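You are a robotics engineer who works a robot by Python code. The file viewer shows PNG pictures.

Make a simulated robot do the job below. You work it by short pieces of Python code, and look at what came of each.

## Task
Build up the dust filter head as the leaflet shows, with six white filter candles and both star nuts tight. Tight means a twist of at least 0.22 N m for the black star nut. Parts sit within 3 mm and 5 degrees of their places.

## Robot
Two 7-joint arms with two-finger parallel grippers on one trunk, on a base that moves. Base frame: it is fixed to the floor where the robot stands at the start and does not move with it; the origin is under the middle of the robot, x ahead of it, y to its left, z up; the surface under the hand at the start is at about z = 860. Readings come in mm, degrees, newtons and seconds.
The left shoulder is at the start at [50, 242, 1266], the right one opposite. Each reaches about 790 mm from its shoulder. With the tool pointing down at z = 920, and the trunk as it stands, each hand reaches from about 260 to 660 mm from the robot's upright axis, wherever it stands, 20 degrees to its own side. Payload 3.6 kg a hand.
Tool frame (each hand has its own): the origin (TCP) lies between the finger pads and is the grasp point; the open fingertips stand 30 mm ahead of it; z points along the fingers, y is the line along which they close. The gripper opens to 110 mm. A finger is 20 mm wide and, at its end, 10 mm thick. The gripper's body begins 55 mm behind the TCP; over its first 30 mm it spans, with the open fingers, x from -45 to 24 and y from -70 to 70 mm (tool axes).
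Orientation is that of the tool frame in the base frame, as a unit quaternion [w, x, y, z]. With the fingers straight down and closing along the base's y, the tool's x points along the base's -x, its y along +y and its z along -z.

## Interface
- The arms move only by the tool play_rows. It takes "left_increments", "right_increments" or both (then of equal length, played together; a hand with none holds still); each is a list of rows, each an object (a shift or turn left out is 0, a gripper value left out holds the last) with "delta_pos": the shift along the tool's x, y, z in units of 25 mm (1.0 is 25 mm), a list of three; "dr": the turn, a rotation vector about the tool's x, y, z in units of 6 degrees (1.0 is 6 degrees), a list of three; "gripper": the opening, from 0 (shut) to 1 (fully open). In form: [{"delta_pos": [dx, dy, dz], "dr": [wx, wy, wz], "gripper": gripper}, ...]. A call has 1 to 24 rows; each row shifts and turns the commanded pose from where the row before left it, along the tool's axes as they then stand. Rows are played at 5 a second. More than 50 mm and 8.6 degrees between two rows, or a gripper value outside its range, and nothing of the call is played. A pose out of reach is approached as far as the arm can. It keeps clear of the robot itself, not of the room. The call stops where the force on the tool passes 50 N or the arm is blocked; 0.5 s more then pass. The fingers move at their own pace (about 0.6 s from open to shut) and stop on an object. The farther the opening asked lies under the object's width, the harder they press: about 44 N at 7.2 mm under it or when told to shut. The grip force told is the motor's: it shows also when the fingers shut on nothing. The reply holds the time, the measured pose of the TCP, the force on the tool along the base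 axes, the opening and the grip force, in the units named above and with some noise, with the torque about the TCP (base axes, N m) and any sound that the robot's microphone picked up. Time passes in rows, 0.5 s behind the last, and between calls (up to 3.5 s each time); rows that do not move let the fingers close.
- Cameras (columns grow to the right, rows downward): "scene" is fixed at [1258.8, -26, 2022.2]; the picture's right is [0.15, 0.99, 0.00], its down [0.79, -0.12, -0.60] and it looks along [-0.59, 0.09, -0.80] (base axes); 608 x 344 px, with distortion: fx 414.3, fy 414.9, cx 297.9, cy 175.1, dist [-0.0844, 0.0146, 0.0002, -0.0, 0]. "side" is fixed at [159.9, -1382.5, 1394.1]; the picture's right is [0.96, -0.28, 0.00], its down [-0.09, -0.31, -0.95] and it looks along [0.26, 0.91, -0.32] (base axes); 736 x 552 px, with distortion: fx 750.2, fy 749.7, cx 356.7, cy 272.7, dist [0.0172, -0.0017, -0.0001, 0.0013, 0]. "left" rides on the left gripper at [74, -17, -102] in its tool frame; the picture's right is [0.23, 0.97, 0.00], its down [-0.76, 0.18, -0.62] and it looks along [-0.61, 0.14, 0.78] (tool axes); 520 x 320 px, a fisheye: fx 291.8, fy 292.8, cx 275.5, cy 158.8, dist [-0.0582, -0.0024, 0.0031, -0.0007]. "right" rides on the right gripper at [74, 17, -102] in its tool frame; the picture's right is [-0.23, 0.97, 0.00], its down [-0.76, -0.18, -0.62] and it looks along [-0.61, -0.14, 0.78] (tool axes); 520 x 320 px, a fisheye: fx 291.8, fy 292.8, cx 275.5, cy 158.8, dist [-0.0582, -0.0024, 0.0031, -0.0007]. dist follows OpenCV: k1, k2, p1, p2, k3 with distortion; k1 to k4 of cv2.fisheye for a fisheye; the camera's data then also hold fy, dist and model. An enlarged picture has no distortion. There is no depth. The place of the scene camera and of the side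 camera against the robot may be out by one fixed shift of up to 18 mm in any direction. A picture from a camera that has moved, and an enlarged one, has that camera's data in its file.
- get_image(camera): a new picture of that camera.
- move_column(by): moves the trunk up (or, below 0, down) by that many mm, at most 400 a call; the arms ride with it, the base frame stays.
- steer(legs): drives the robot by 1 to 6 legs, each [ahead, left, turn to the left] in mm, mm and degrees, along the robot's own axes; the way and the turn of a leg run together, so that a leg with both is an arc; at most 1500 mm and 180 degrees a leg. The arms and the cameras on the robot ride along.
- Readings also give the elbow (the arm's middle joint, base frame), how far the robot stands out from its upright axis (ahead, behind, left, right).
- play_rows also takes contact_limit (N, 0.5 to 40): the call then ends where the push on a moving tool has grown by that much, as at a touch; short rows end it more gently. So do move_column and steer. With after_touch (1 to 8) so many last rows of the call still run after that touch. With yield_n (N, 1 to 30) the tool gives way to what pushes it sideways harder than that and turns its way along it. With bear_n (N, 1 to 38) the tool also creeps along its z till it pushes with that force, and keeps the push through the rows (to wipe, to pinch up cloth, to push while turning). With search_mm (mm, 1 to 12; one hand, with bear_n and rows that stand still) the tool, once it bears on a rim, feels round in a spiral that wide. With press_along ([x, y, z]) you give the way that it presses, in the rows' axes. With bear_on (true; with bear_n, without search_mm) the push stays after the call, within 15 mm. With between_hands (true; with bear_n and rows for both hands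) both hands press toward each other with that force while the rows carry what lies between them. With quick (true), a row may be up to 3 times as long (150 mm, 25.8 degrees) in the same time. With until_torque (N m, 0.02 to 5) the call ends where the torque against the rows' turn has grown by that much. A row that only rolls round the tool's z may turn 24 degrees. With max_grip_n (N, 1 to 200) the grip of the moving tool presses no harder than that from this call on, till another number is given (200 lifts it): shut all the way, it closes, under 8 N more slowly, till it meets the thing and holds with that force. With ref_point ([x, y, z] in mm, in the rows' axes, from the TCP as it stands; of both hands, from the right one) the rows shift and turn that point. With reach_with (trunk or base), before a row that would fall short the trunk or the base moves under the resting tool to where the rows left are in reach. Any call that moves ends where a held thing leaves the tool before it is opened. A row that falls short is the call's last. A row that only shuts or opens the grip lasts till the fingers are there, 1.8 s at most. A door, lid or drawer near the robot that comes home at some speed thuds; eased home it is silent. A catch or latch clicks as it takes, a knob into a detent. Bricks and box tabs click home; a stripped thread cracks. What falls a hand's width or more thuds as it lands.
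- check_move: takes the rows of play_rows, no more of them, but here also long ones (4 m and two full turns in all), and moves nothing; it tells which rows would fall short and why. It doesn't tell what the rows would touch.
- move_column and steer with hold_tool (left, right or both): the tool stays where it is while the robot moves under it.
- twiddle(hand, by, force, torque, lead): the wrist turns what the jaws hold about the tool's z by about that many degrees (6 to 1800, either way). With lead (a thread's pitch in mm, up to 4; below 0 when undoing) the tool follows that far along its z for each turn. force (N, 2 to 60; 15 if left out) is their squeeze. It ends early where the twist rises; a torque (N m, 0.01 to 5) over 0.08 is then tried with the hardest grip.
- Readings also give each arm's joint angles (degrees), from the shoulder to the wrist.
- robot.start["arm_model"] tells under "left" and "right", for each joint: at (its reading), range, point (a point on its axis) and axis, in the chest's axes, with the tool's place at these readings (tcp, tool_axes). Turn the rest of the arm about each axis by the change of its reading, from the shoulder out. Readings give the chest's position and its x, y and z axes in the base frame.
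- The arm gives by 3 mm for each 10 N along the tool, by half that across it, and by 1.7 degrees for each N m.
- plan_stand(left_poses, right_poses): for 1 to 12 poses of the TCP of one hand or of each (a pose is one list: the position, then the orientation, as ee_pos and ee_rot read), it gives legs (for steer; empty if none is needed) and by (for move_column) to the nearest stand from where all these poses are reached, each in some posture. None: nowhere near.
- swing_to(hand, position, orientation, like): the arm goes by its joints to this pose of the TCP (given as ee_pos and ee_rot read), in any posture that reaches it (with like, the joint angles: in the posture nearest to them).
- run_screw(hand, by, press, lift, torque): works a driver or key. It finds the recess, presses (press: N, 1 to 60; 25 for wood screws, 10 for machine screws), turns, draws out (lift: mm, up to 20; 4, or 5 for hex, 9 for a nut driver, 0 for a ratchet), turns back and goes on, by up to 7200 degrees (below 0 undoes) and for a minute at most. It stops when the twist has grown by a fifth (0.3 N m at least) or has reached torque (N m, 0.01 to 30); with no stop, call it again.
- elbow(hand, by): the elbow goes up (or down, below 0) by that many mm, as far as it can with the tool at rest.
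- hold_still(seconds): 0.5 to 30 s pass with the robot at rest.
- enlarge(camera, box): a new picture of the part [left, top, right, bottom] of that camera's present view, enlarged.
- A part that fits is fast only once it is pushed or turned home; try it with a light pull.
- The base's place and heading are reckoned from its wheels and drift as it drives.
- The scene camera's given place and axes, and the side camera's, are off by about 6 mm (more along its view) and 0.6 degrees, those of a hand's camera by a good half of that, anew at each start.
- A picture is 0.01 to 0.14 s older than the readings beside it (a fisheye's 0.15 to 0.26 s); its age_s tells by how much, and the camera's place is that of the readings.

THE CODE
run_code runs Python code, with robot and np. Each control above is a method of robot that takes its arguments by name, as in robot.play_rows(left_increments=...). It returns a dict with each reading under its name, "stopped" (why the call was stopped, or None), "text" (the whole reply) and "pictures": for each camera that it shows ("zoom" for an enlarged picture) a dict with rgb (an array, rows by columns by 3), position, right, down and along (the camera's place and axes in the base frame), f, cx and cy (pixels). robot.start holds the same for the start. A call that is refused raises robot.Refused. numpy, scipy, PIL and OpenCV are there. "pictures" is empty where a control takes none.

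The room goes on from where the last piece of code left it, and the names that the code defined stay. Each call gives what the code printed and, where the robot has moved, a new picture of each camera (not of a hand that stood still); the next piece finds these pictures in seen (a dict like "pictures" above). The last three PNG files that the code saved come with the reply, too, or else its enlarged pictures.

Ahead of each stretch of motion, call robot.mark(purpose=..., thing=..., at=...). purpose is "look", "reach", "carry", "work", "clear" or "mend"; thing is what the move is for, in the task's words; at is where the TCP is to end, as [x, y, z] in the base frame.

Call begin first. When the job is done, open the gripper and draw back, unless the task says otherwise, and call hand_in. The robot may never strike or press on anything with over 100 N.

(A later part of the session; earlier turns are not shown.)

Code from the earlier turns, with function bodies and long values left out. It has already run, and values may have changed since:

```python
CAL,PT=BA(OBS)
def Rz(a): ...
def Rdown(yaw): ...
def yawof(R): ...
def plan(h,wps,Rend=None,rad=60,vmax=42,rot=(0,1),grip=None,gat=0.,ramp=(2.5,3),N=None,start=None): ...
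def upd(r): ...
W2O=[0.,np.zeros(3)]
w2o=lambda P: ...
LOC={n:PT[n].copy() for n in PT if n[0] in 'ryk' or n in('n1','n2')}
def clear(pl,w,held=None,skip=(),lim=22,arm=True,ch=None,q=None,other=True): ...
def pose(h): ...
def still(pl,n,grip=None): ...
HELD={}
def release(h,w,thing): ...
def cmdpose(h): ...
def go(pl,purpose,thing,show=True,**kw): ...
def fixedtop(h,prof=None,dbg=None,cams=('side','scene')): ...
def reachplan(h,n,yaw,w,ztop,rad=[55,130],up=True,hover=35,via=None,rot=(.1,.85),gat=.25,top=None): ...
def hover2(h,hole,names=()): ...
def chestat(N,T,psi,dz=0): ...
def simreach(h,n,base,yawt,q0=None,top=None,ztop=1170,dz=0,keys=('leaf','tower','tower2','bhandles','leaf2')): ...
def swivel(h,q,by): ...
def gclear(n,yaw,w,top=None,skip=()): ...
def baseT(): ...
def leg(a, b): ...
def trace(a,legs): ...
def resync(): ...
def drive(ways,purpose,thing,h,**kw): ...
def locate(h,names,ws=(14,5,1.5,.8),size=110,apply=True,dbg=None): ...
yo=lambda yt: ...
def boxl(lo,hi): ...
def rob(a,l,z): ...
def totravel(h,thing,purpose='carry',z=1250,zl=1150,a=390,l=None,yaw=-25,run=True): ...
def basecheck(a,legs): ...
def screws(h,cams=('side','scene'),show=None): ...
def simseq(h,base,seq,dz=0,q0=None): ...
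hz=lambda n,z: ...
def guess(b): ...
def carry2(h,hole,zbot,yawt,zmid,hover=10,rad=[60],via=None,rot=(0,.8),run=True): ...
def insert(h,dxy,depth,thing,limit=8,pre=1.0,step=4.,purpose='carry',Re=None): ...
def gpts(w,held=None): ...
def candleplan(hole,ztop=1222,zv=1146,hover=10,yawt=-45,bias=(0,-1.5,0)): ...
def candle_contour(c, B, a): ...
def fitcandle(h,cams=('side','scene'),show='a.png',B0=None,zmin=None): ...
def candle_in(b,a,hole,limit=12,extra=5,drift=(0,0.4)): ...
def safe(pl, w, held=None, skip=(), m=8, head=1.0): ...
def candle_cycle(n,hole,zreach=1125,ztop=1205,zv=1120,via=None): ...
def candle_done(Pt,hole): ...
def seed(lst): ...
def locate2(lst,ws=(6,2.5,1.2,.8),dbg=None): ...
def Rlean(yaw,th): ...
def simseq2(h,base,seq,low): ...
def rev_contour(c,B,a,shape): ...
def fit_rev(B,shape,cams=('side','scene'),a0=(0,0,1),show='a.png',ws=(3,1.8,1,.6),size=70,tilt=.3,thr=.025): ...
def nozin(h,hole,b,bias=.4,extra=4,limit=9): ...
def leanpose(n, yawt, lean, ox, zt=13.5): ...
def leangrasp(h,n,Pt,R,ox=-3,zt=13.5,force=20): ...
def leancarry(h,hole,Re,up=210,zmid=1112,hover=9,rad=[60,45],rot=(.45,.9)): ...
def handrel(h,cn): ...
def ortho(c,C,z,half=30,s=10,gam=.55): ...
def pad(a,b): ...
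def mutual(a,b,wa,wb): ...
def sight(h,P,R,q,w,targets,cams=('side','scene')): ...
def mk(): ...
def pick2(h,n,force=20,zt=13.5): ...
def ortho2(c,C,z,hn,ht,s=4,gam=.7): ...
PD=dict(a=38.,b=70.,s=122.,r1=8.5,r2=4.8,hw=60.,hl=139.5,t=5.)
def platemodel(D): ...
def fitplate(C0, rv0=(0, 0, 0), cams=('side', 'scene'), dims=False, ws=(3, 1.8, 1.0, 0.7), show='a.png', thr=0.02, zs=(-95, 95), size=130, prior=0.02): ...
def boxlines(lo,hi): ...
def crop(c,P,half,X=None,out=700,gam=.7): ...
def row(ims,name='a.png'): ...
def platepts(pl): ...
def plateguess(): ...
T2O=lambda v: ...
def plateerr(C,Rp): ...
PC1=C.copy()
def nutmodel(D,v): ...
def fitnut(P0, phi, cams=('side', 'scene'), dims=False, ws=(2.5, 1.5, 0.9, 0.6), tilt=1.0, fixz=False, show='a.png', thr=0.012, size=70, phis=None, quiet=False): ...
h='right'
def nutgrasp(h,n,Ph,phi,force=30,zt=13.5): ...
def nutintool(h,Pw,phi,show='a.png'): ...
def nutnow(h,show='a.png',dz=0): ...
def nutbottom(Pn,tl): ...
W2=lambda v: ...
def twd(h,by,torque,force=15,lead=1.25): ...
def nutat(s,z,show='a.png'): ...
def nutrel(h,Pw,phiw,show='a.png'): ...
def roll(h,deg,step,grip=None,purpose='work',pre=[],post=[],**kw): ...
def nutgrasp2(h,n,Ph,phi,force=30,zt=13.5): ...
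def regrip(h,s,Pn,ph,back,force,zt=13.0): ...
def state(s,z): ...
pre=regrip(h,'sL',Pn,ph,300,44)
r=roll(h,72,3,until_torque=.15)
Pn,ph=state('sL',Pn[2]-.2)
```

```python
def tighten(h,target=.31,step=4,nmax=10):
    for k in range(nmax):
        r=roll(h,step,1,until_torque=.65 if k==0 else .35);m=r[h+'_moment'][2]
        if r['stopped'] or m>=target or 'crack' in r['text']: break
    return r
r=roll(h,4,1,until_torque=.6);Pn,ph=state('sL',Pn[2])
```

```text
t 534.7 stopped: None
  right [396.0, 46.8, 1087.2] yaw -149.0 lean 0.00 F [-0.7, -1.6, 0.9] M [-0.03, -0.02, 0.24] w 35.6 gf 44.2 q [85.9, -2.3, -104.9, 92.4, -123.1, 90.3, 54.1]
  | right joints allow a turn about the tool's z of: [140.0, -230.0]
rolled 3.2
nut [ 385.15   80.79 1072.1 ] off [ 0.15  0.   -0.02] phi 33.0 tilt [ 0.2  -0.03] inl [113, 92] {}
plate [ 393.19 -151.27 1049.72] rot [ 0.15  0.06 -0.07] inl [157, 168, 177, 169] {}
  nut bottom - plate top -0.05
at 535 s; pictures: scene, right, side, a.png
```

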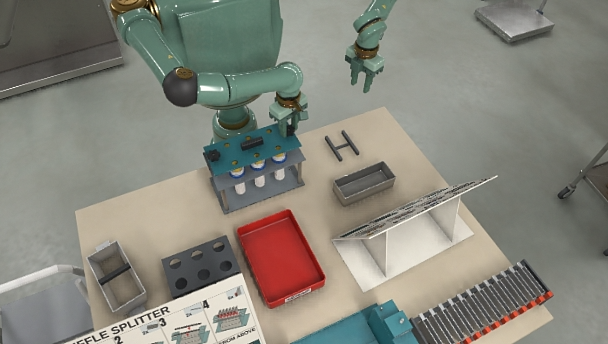

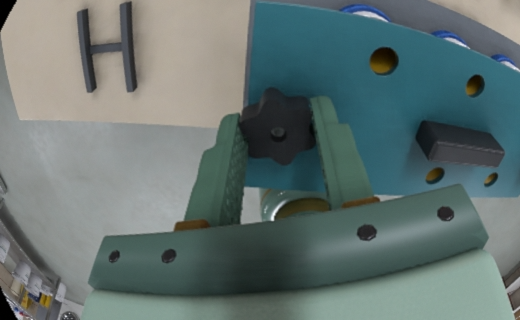

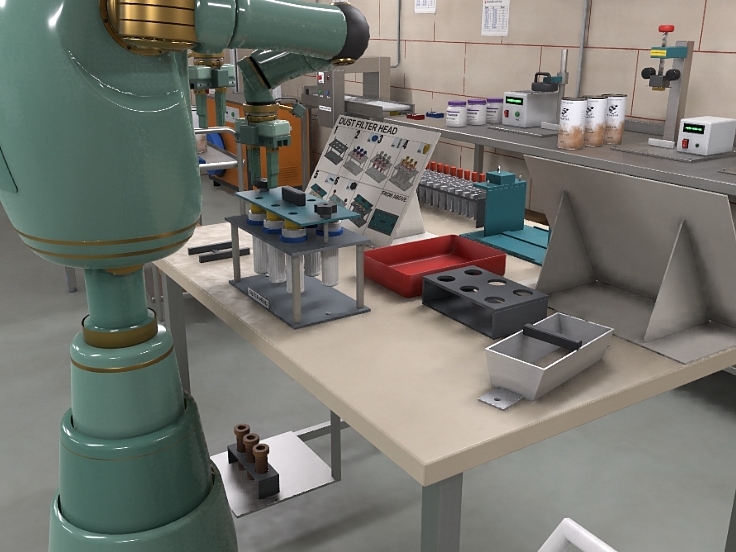

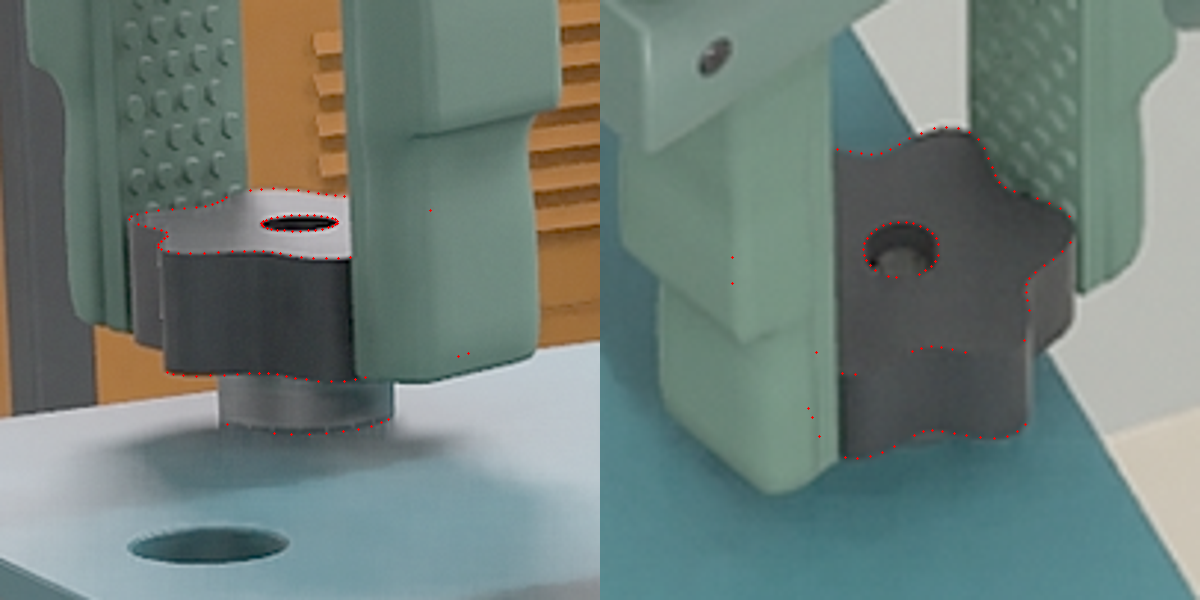

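```python
for k in range(3):
    r=roll(h,5,1,until_torque=.25);m=r['right_moment'][2]
    if r['stopped'] or m>=.33: break
Pn,ph=state('sL',Pn[2])
```

```text
t 535.9 stopped: None
  right [396.1, 46.8, 1087.2] yaw -153.8 lean 0.00 F [-0.2, 2.7, 1.5] M [-0.24, -0.16, 0.26] w 35.6 gf 44.2 q [85.5, -2.1, -104.4, 92.6, -123.9, 90.9, 58.7]
  | right joints allow a turn about the tool's z of: [130.0, -240.0]
rolled 4.8
t 537.2 stopped: None
  right [396.2, 46.8, 1087.2] yaw -158.6 lean 0.23 F [-0.8, -2.3, 0.1] M [0.34, 0.12, 0.41] w 35.6 gf 44.2 q [85.0, -2.0, -103.9, 92.4, -124.4, 91.6, 63.0]
  | right joints allow a turn about the tool's z of: [130.0, -240.0]
rolled 4.9
nut [ 385.18   80.76 1072.08] off [ 0.19 -0.03 -0.02] phi 23.5 tilt [0.22 0.07] inl [96, 97] {}
plate [ 393.19 -151.27 1049.72] rot [ 0.15  0.08 -0.08] inl [153, 167, 178, 168] {}
  nut bottom - plate top -0.06
at 537 s; pictures: scene, right, side, a.png
```

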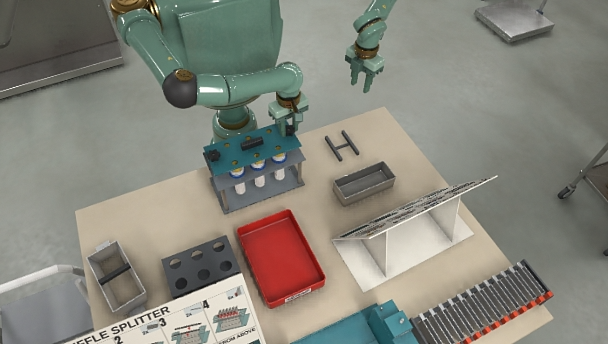

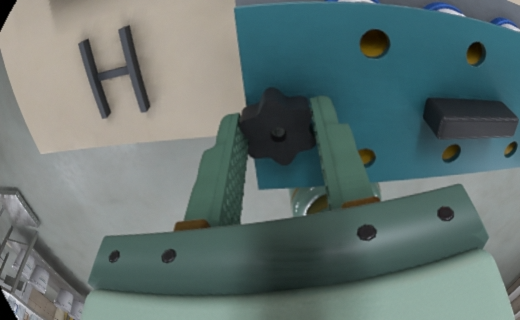

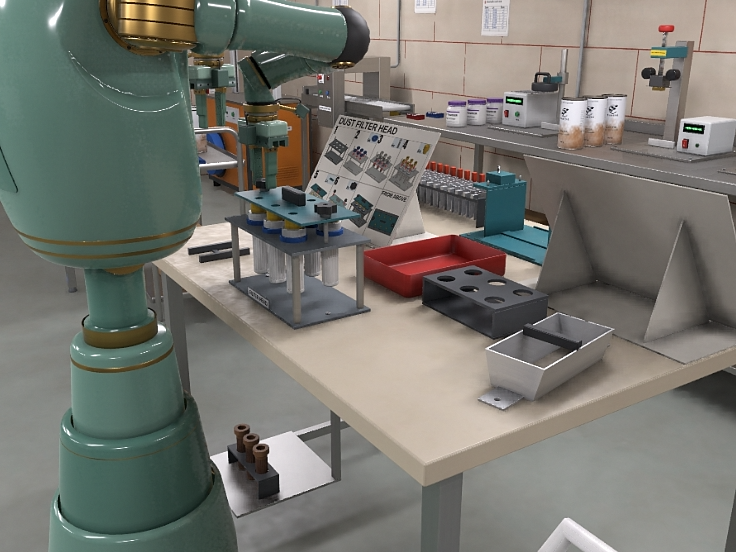

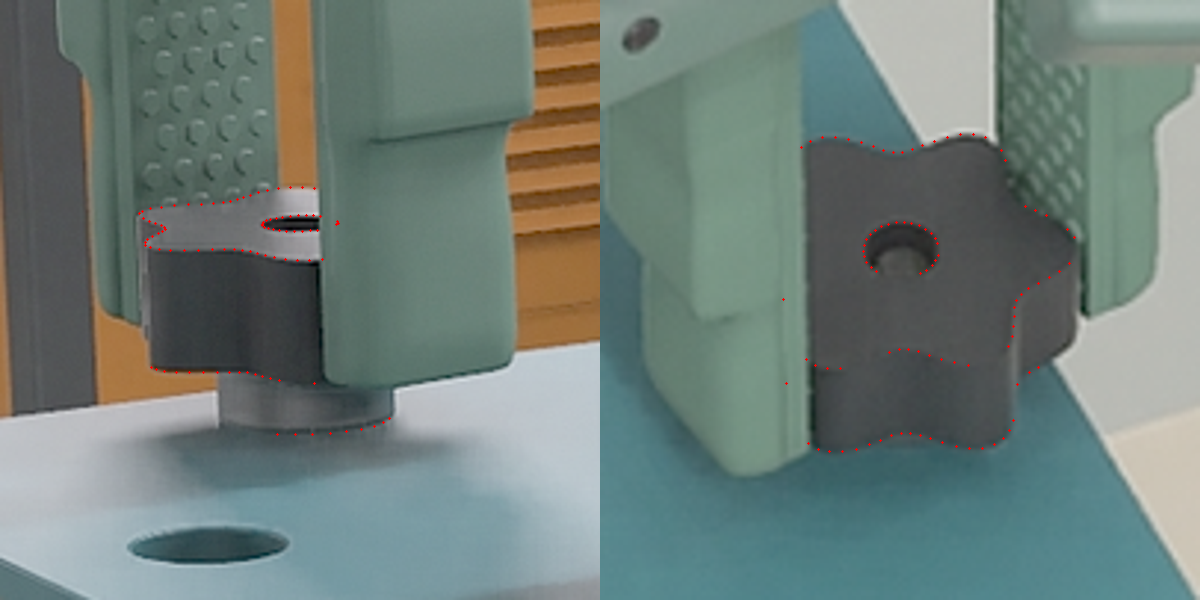

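```python
for k in range(2):
    r=upd(robot.hold_still(seconds=.5));print(r['right_moment'],r['right_mean force'],[l for l in r['text'].split('\n') if 'sound' in l or 'heard' in l])
PnL,phL=state('sL',Pn[2]);LOC['n2']=PnL.copy()
PnR,phR=state('sR',1071.45);LOC['n1']=PnR.copy()
print('yaw now',yawof(pose(h)[1]),'flats at odom yaw',[(phR+W2O[0]+60*k) for k in range(-4,0)])
```

```text
[-0.41, -0.07, 0.14] [-1.18, -0.79, 0.0] []
[0.35, 0.27, 0.28] [-0.93, -0.62, -0.17] []
nut [ 385.19   80.74 1072.09] off [ 0.19 -0.05  0.01] phi 23.3 tilt [0.24 0.05] inl [93, 97] {}
plate [ 393.19 -151.27 1049.72] rot [ 0.15  0.08 -0.08] inl [154, 167, 179, 170] {}
  nut bottom - plate top -0.05
nut [ 452.41 -153.06 1071.47] off [0.19 0.09 0.02] phi 37.7 tilt [0.02 0.04] inl [149, 131] {}
plate [ 393.18 -151.27 1049.72] rot [ 0.15  0.08 -0.08] inl [154, 167, 179, 169] {}
  nut bottom - plate top -0.04
yaw now -159.04546769929948 flats at odom yaw [np.float64(-205.33330411232112), np.float64(-145.33330411232112), np.float64(-85.33330411232112), np.float64(-25.333304112321123)]
at 538 s; pictures: scene, side, a.png
```

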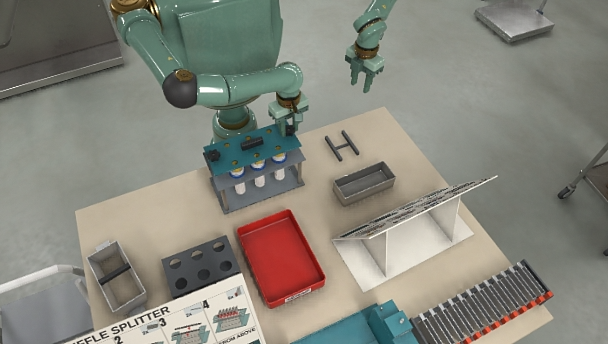

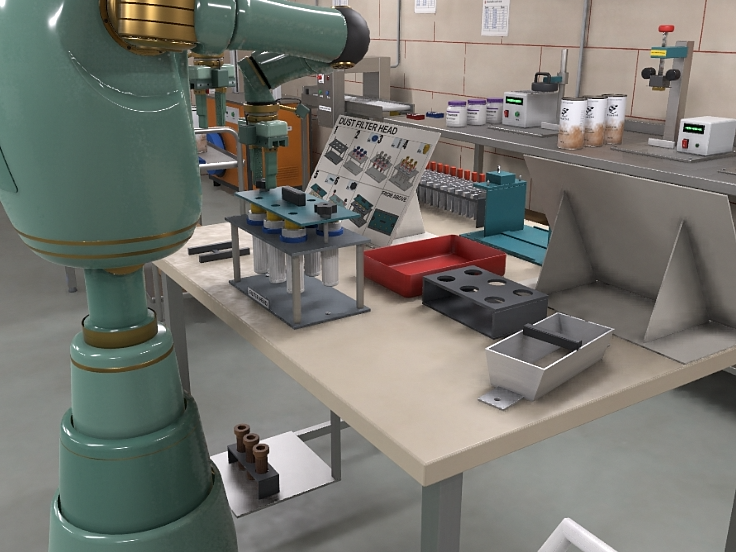

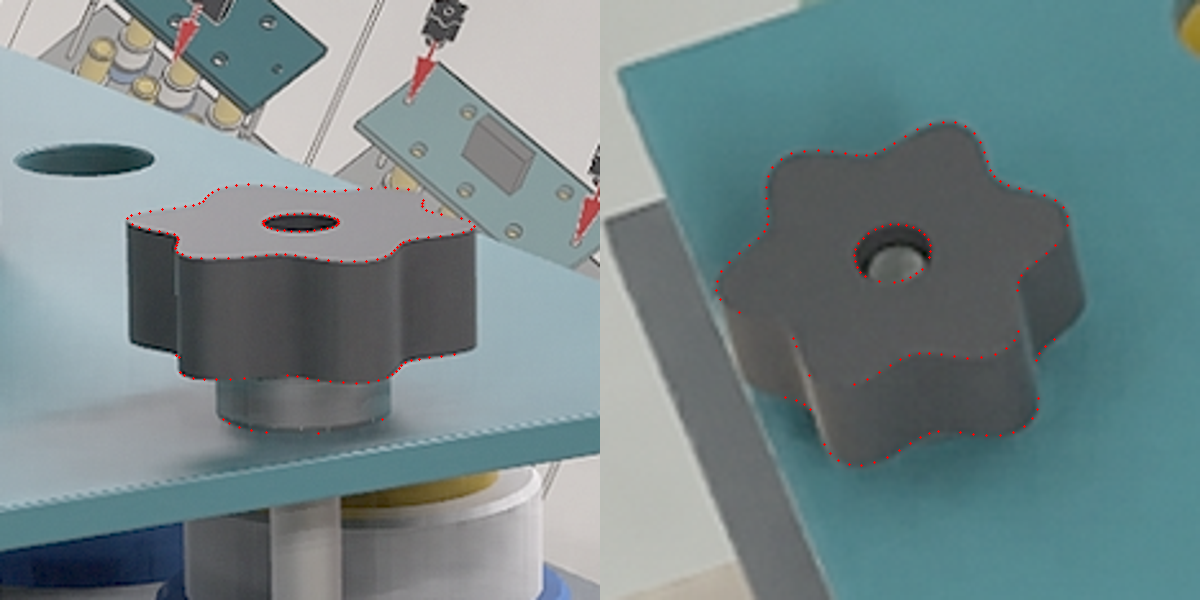

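```python
def meantwist(h,n=8):
    M=[]
    for k in range(n):
        r=upd(robot.hold_still(seconds=.5));M.append(r[h+'_moment'])
    M=np.array(M);print(M.T);print('mean',M.mean(0).round(3),'se',(M.std(0,ddof=1)/np.sqrt(n)).round(3));return M
M=meantwist(h,8)
```

```text
[[ 0.2  -0.4   0.39 -0.03 -0.4   0.44  0.04 -0.41]
 [-0.02 -0.05  0.27 -0.13  0.    0.26 -0.13 -0.03]
 [ 0.18  0.07  0.19  0.01 -0.01  0.16  0.04  0.01]]
mean [-0.02  0.02  0.08] se [0.12 0.06 0.03]
at 542 s; pictures: scene, side
```

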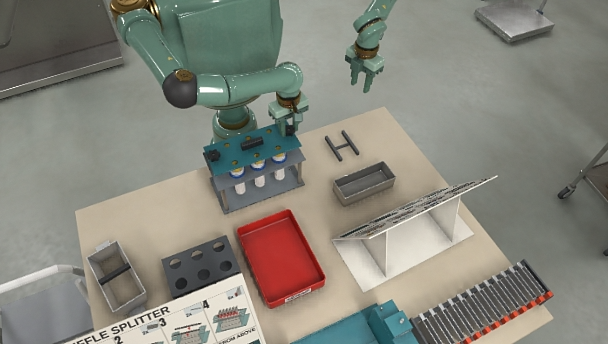

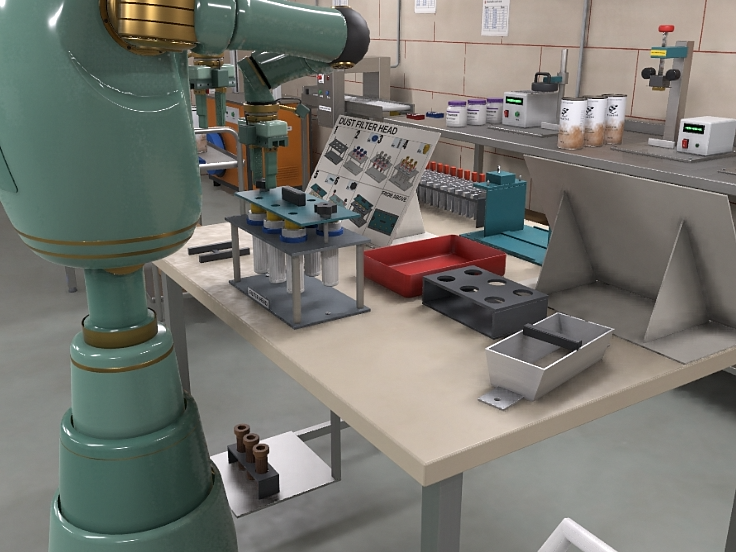

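```python
r=roll(h,6,1.2,until_torque=.6);m=r['right_moment'];print('twist, swing taken out',m[2]-.22*m[0])
PnL,phL=state('sL',Pn[2]);LOC['n2']=PnL.copy()
```

```text
t 544.3 stopped: None
  right [395.7, 46.7, 1087.3] yaw -164.5 lean 0.23 F [2.0, -1.7, 1.9] M [-0.04, 0.01, 0.49] w 35.6 gf 43.8 q [84.5, -2.0, -103.4, 92.5, -125.6, 92.6, 68.7]
  | right joints allow a turn about the tool's z of: [120.0, -250.0]
rolled 5.3
twist, swing taken out 0.49879999999999997
nut [ 385.18   80.74 1072.08] off [ 0.19 -0.05  0.  ] phi 20.6 tilt [0.18 0.01] inl [83, 111] {}
plate [ 393.17 -151.27 1049.72] rot [ 0.15  0.08 -0.09] inl [159, 173, 175, 171] {}
  nut bottom - plate top -0.06
at 544 s; pictures: scene, right, side, a.png
```

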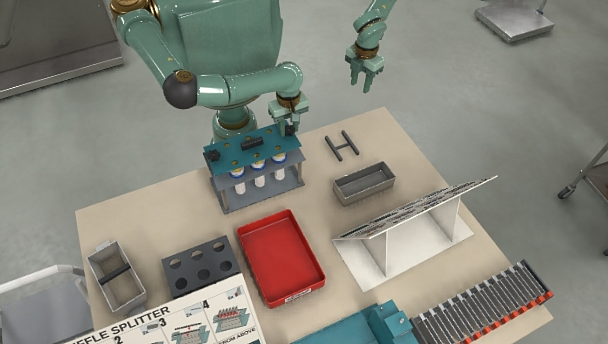

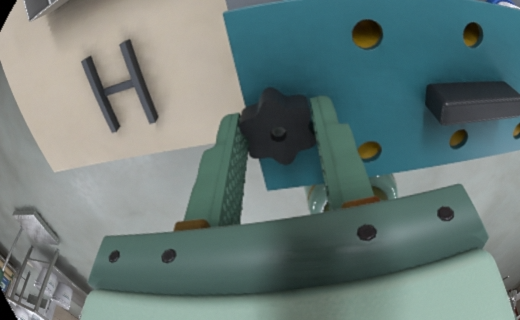

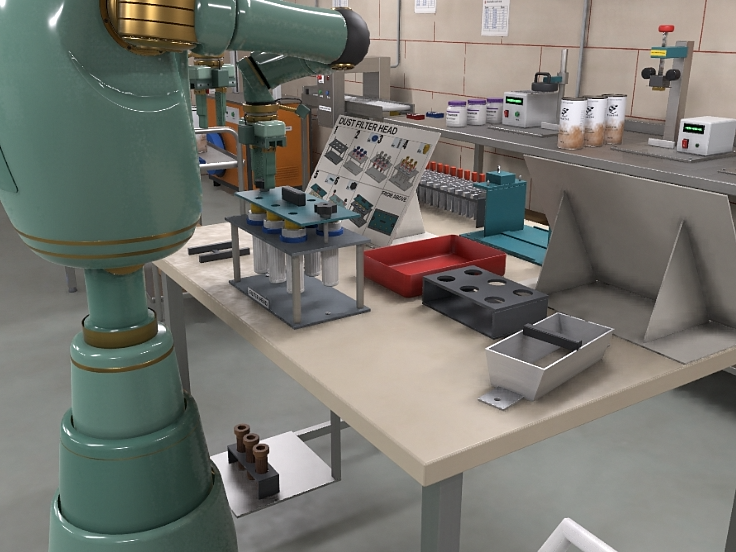

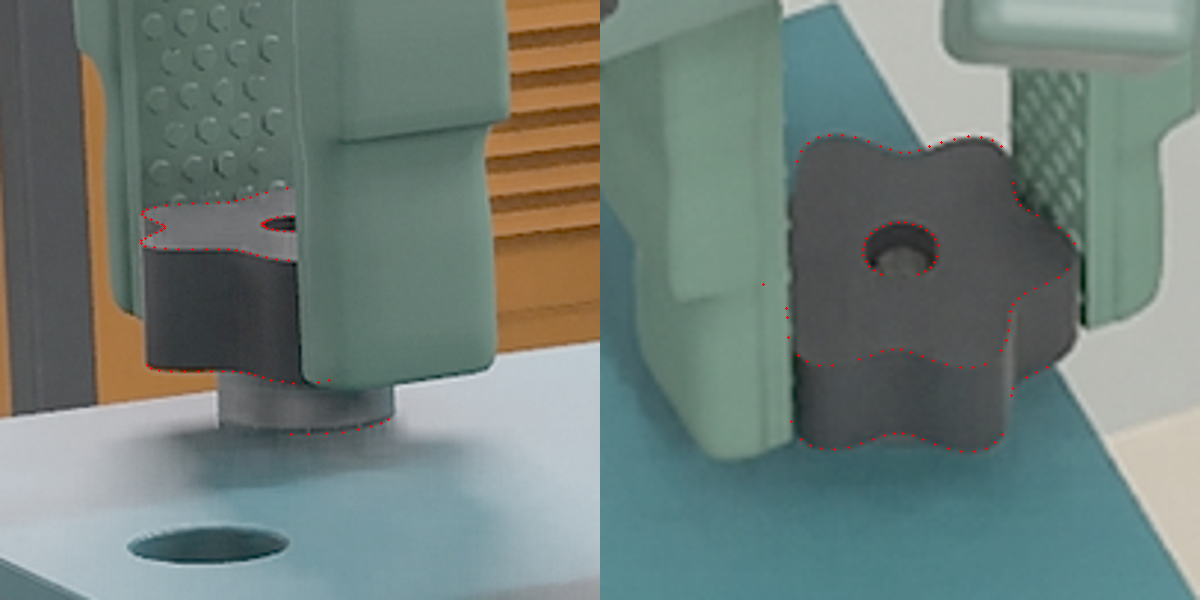

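```python
del HELD[h];release(h,50,'black star nut')
p,R=cmdpose(h);Th=w2o(PnR+[0,0,13+6]);Re=Rdown(phR+W2O[0]-180)
pl=still(plan(h,[[p[0],p[1],1132],[Th[0],Th[1],1132],Th],Re,rad=[22,22],vmax=30,rot=(.15,.8),start=(p,R),ramp=(2.5,3.5)),1)
clear(pl,50);safe(pl,50,m=4)
go(pl,'reach','black star nut')
Ph,phh=nutrel(h,PnR,phR,show='b.png')
PnL,phL2=state('sL',PnL[2])
```

```text
q end [  92.   42. -113.  126. -128.   85.   42.] ikerr 0.0
  rows 15 clear: [(4.4, 'fing', 'n2', 'row 0.0'), (5.1, 'fing', 'n1', 'row 12.7'), (6.0, 'fing', 'plate', 'row 0.0'), (19.0, 'fing', 'y6', 'row 14.0'), (20.1, 'fing', 'y4', 'row 0.0'), (20.5, 'fing', 'sL', 'row 0.0'), (21.0, 'fing', 'sR', 'row 13.0'), (21.6, 'fing', 'y2', 'row 0.0'), (138, 'hand', 'other hand', '')]
t 548.1 stopped: None
  right [450.7, -189.8, 1089.9] yaw -145.6 lean 0.34 F [0.6, 0.9, -0.1] M [0.03, 0.06, 0.02] w 49.6 gf 0.1 q [91.4, 43.0, -112.7, 126.0, -128.5, 84.9, 41.9]
  | right joints allow a turn about the tool's z of: [160.0, -230.0]
  err to aim [array([ 0.53, -1.21, -0.73])] true-cmd [array([ 0.53, -1.21, -0.73])]
nut [ 449.83 -189.19 1071.53] off [-0.16 -0.54  0.06] phi 35.0 tilt [ 0.01 -0.  ] inl [127] {}
nut in tool [-0.18 -0.82 18.21] lobe-yaw 0.7
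nut [ 385.17   80.74 1072.08] off [ 0.17 -0.05  0.  ] phi 20.6 tilt [0.2  0.03] inl [163, 140] {}
plate [ 393.18 -151.25 1049.73] rot [ 0.15  0.08 -0.08] inl [133, 141, 158, 182] {}
  nut bottom - plate top -0.05
at 548 s; pictures: scene, right, side, b.png, a.png
```

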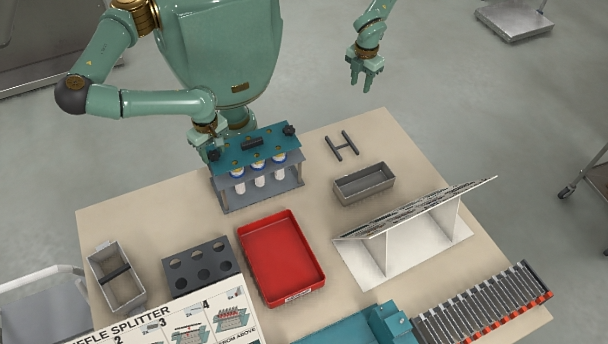

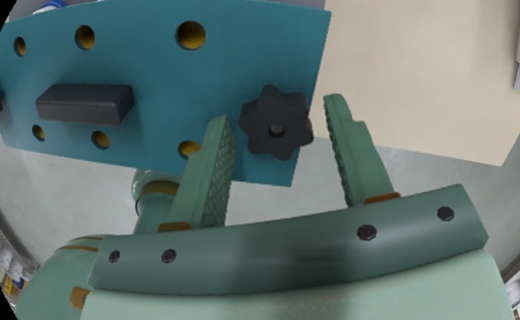

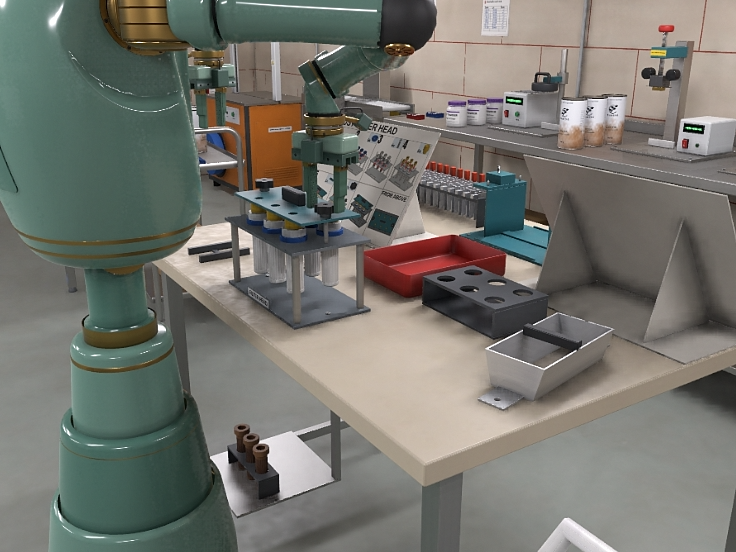

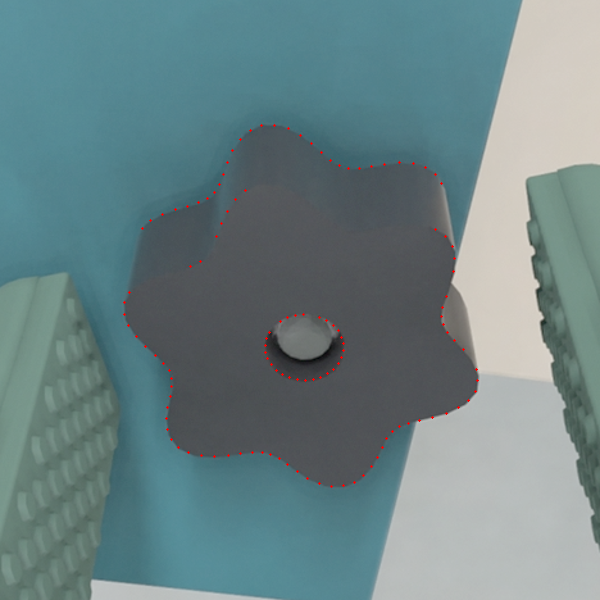

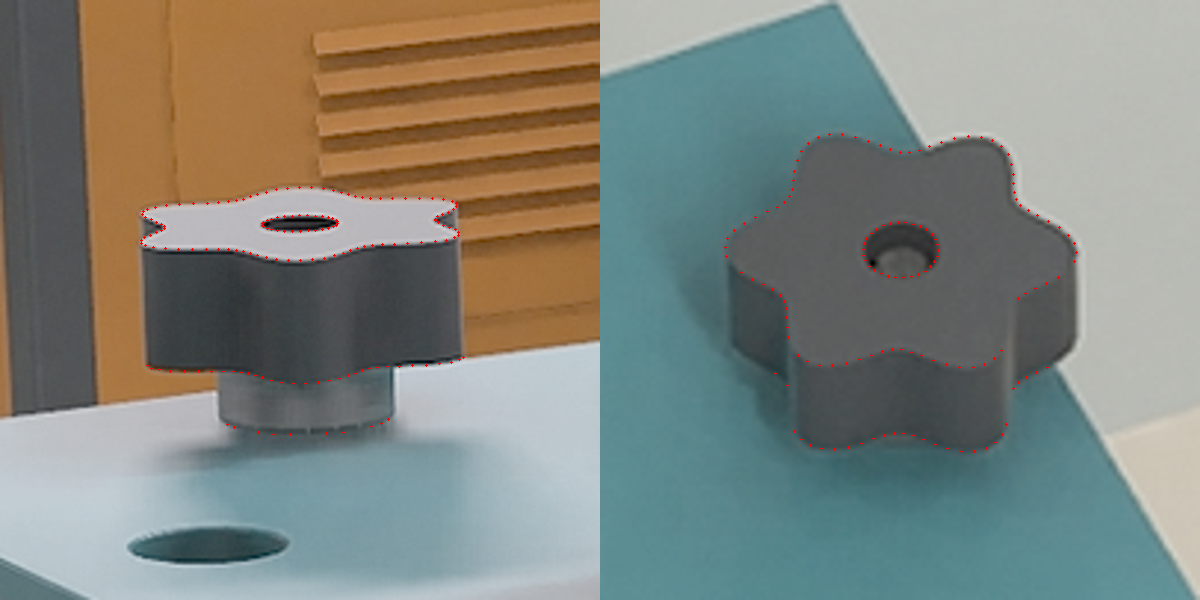

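```python
p,R=pose(h);v=R.T@(Ph-p)
pl=plan(h,[p+R@[v[0]*.8,v[1]*.8,v[2]-13.2]],Rz(.7)@R,N=2,ramp=(1,1.5));pl=still(pl,1,0)
go(pl,'reach','black star nut',max_grip_n=200)
r=roll(h,5,1,until_torque=.45);Pn,ph=state('sR',1071.45)
```

```text
t 549.3 stopped: None
  right [451.5, -190.2, 1086.7] yaw -144.6 lean 0.26 F [1.1, -1.2, 0.4] M [-0.02, 0.0, 0.02] w 35.9 gf 44.3 q [90.9, 42.6, -113.1, 125.6, -128.9, 84.5, 41.2]
  | right joints allow a turn about the tool's z of: [160.0, -230.0]
  err to aim [array([0.22, 1.08, 1.29])] true-cmd [array([ 0.75, -0.13,  0.56])]
t 550.6 stopped: None
  right [451.5, -190.2, 1086.7] yaw -149.7 lean 0.26 F [1.6, -1.5, 0.7] M [-0.07, 0.04, 0.1] w 35.9 gf 44.1 q [90.1, 42.8, -112.1, 125.6, -129.5, 85.4, 45.8]
  | right joints allow a turn about the tool's z of: [150.0, -230.0]
rolled 5.1
nut [ 452.4  -153.04 1071.45] off [0.18 0.11 0.  ] phi 32.3 tilt [-0.03  0.01] inl [106, 102] {}
plate [ 393.23 -151.25 1049.71] rot [ 0.15  0.09 -0.05] inl [142, 145, 158, 181] {}
  nut bottom - plate top -0.04
at 551 s; pictures: scene, right, side, a.png
```

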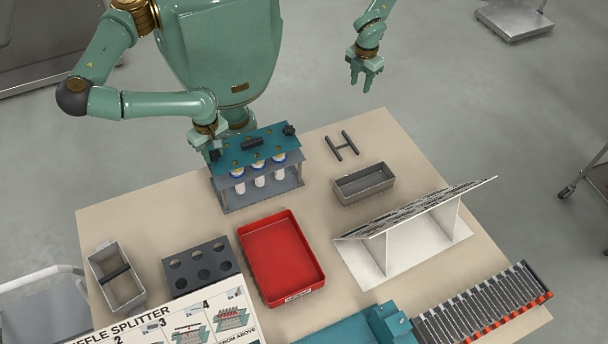

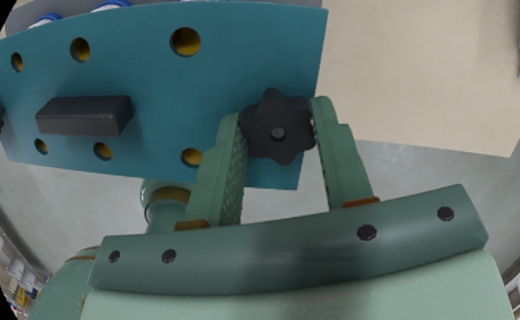

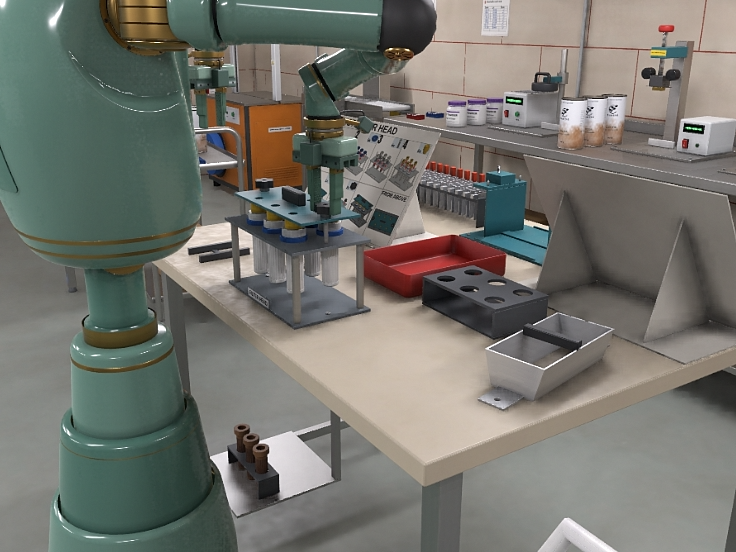

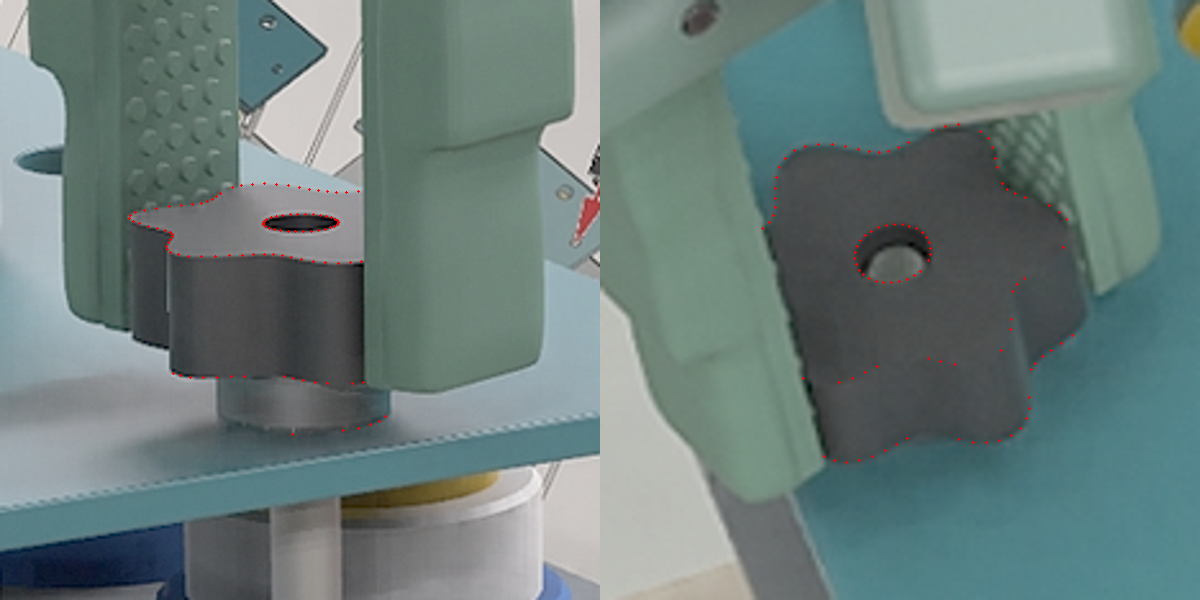

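```python
hist=[]
for k in range(8):
    st=12 if (not hist or hist[-1]<.2) else 6
    r=roll(h,st,1.5 if st>8 else 1.2,until_torque=.35);m=r['right_moment'][2];hist.append(m)
    if r['stopped'] or m>=.38 or 'crack' in r['text']: break
print(hist);Pn,ph=state('sR',1071.4)
```

```text
t 552.4 stopped: None
  right [451.5, -190.2, 1086.6] yaw -161.6 lean 0.11 F [2.5, -4.1, 1.5] M [0.0, -0.03, 0.12] w 35.9 gf 44.2 q [88.2, 43.3, -109.9, 125.6, -130.8, 87.4, 56.6]
  | right joints allow a turn about the tool's z of: [140.0, -250.0]
rolled 11.9
t 554.2 stopped: None
  right [451.5, -190.2, 1086.6] yaw -173.3 lean 0.11 F [1.2, -1.3, -0.5] M [0.08, 0.0, 0.14] w 35.9 gf 44.5 q [86.3, 43.9, -107.8, 125.7, -132.2, 89.3, 67.2]
  | right joints allow a turn about the tool's z of: [130.0, -260.0]
rolled 11.6
t 556.0 stopped: None
  right [451.4, -190.2, 1086.5] yaw 174.5 lean 0.11 F [2.1, -2.5, 1.7] M [0.01, -0.07, 0.19] w 35.9 gf 43.5 q [84.3, 44.2, -105.5, 125.6, -133.6, 91.3, 78.1]
  | right joints allow a turn about the tool's z of: [120.0, -270.0]
rolled 12.2
t 558.0 stopped: None
  right [451.4, -190.3, 1086.5] yaw 162.6 lean 0.26 F [1.5, -4.0, 1.9] M [0.04, 0.0, 0.21] w 35.9 gf 43.7 q [82.3, 44.5, -103.2, 125.7, -135.1, 93.2, 88.7]
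  | right joints allow a turn about the tool's z of: [110.0, -280.0]
rolled 11.9
t 559.2 stopped: None
  right [451.4, -190.3, 1086.5] yaw 156.8 lean 0.23 F [1.5, -4.6, 2.3] M [-0.02, 0.0, 0.24] w 35.9 gf 44.3 q [82.5, 44.6, -103.4, 125.8, -135.1, 93.1, 94.8]
  | right joints allow a turn about the tool's z of: [100.0, -290.0]
rolled 6.0
t 560.4 stopped: None
  right [451.4, -190.3, 1086.4] yaw 150.8 lean 0.26 F [1.7, -1.9, 0.2] M [0.06, -0.02, 0.25] w 35.9 gf 44.3 q [81.5, 44.9, -102.3, 125.9, -135.8, 94.1, 100.0]
  | right joints allow a turn about the tool's z of: [90.0, -290.0]
rolled 5.9
t 561.7 stopped: None
  right [451.4, -190.3, 1086.4] yaw 144.7 lean 0.23 F [2.1, -0.9, 1.1] M [-0.04, -0.12, 0.28] w 35.9 gf 44.5 q [80.4, 44.9, -101.1, 125.8, -136.6, 95.1, 105.4]
  | right joints allow a turn about the tool's z of: [90.0, -300.0]
rolled 6.1
t 563.0 stopped: None
  right [451.3, -190.3, 1086.4] yaw 138.9 lean 0.26 F [1.5, -0.4, 1.4] M [0.11, -0.06, 0.32] w 35.9 gf 44.4 q [79.4, 45.0, -99.9, 125.9, -137.4, 96.2, 110.7]
  | right joints allow a turn about the tool's z of: [80.0, -310.0]
rolled 5.9
[0.12, 0.14, 0.19, 0.21, 0.24, 0.25, 0.28, 0.32]
nut [ 452.47 -153.04 1071.21] off [ 0.25  0.11 -0.19] phi 21.7 tilt [-0.21  0.21] inl [82, 73] {}
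plate [ 393.27 -151.25 1049.59] rot [ 0.21  0.07 -0.03] inl [149, 158, 156, 180] {}
  nut bottom - plate top -0.04
at 563 s; pictures: scene, right, side, a.png
```

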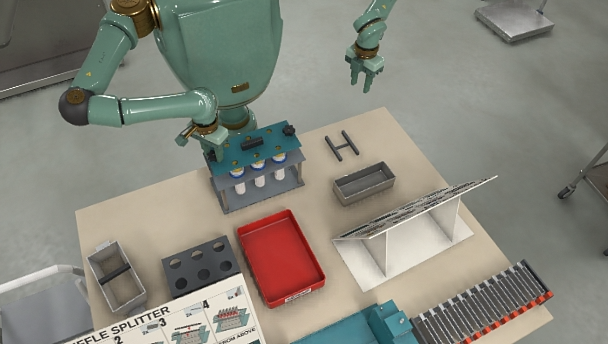

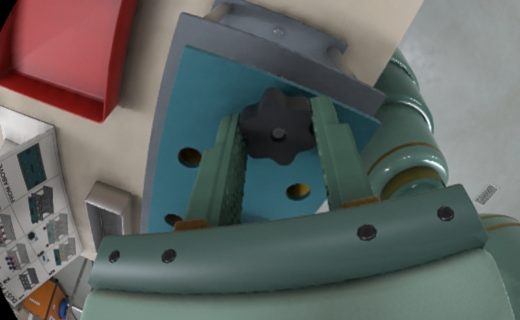

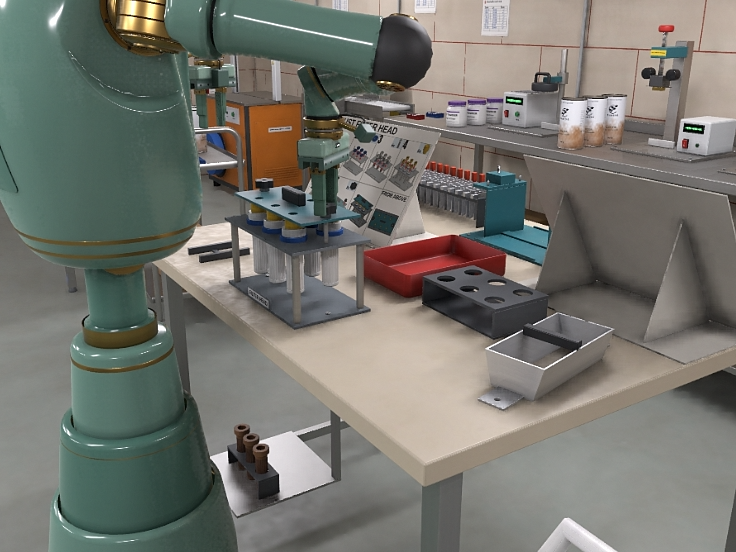

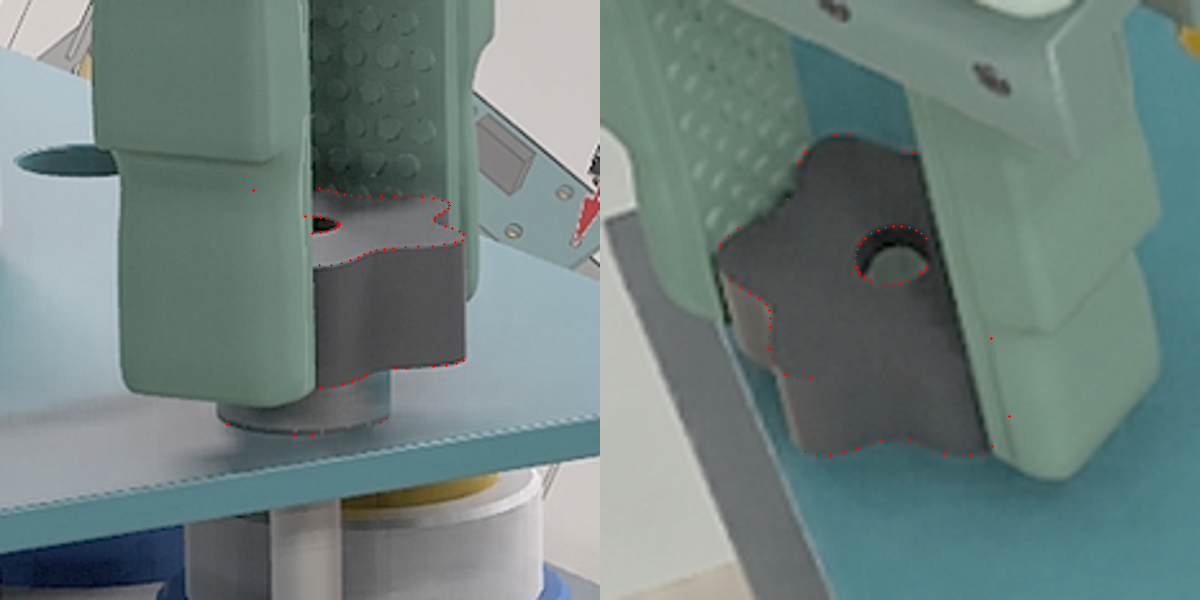

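```python
r=roll(h,14,1.5,until_torque=.3);print(r['right_moment'])
PnR,phR=state('sR',1071.2)
```

```text
t 565.4 stopped: None
  right [451.3, -190.3, 1086.4] yaw 124.7 lean 0.16 F [3.0, 0.0, -1.1] M [-0.06, 0.01, 0.3] w 35.9 gf 44.1 q [76.9, 45.3, -97.1, 125.9, -139.2, 98.5, 123.2]
  | right joints allow a turn about the tool's z of: [70.0, -320.0]
rolled 14.1
[-0.06, 0.01, 0.3]
nut [ 452.45 -153.11 1071.2 ] off [0.22 0.03 0.  ] phi 7.5 tilt [0.05 0.11] inl [102, 69] {}
plate [ 393.27 -151.25 1049.58] rot [ 0.21  0.07 -0.04] inl [146, 153, 150, 178] {}
  nut bottom - plate top -0.03
at 565 s; pictures: scene, right, side, a.png
```

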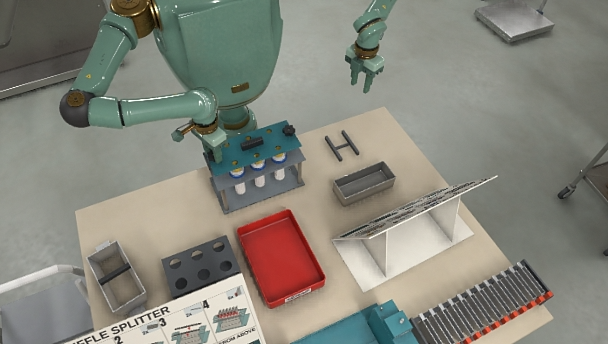

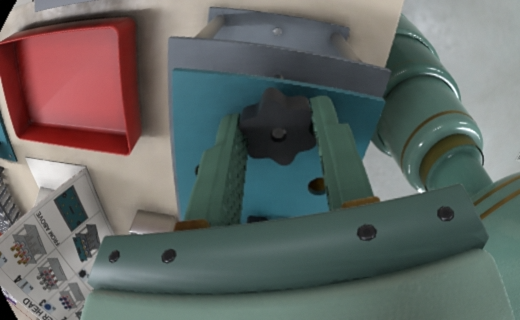

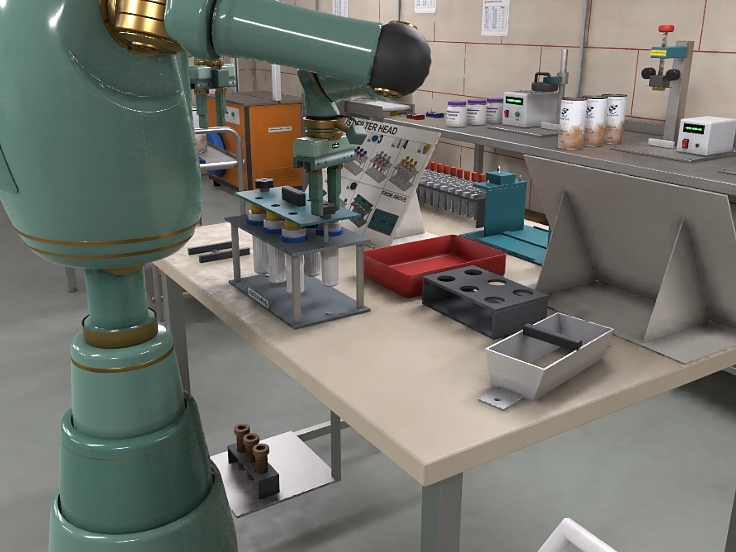

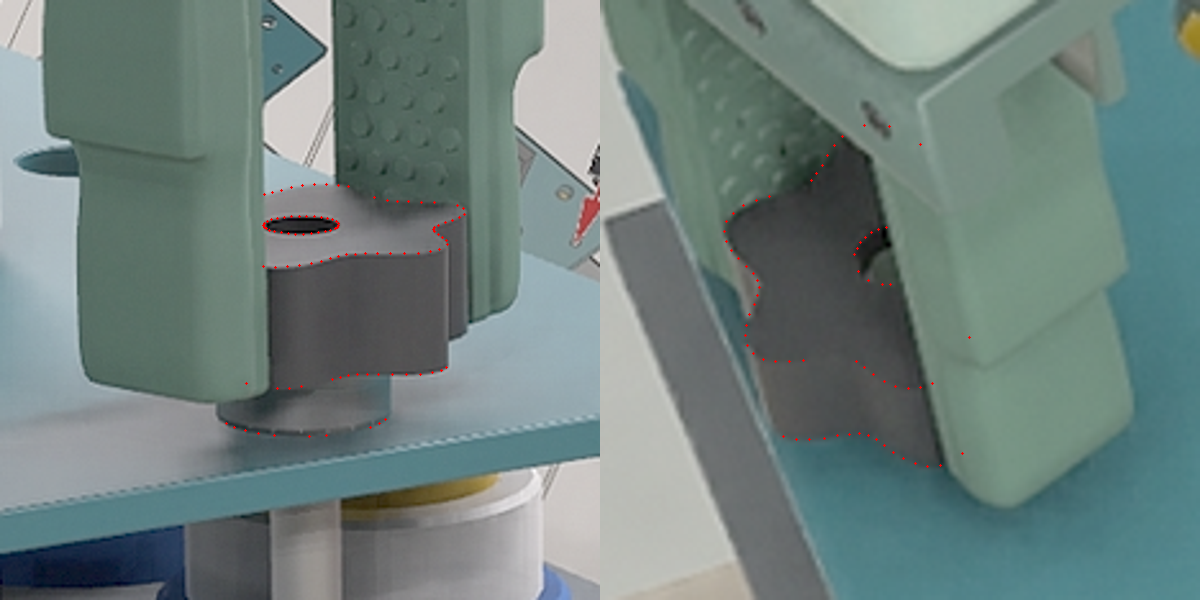

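```python
for k in range(2):
    r=roll(h,13,1.5,until_torque=.3)
    if r['stopped'] or r['right_moment'][2]>=.40: break
PnR,phR=state('sR',1071.15);PnL,phL2=state('sL',1072.08)
```

```text
t 567.5 stopped: None
  right [451.3, -190.2, 1086.3] yaw 112.0 lean 0.26 F [2.6, -1.9, 1.1] M [-0.06, -0.03, 0.33] w 35.9 gf 43.7 q [74.7, 45.4, -94.6, 125.9, -140.9, 100.9, 134.6]
  | right joints allow a turn about the tool's z of: [60.0, -330.0]
rolled 12.8
t 569.6 stopped: None
  right [451.3, -190.2, 1086.3] yaw 99.1 lean 0.26 F [-1.3, -2.5, 0.3] M [-0.04, -0.07, 0.4] w 35.9 gf 43.6 q [72.4, 45.5, -92.0, 125.7, -142.4, 103.1, 145.6]
  | right joints allow a turn about the tool's z of: [40.0, -350.0]
rolled 12.8
nut [ 452.41 -153.03 1071.1 ] off [ 0.19  0.12 -0.05] phi 42.5 tilt [0.08 0.07] inl [131, 49] {}
plate [ 393.25 -151.25 1049.54] rot [ 0.23  0.07 -0.04] inl [129, 141, 160, 176] {}
  nut bottom - plate top -0.05
nut [ 385.18   80.72 1072.09] off [ 0.18 -0.06  0.01] phi 20.5 tilt [0.25 0.02] inl [163, 140] {}
plate [ 393.26 -151.25 1049.54] rot [ 0.23  0.07 -0.04] inl [130, 140, 161, 177] {}
  nut bottom - plate top -0.05
at 570 s; pictures: scene, right, side, a.png
```

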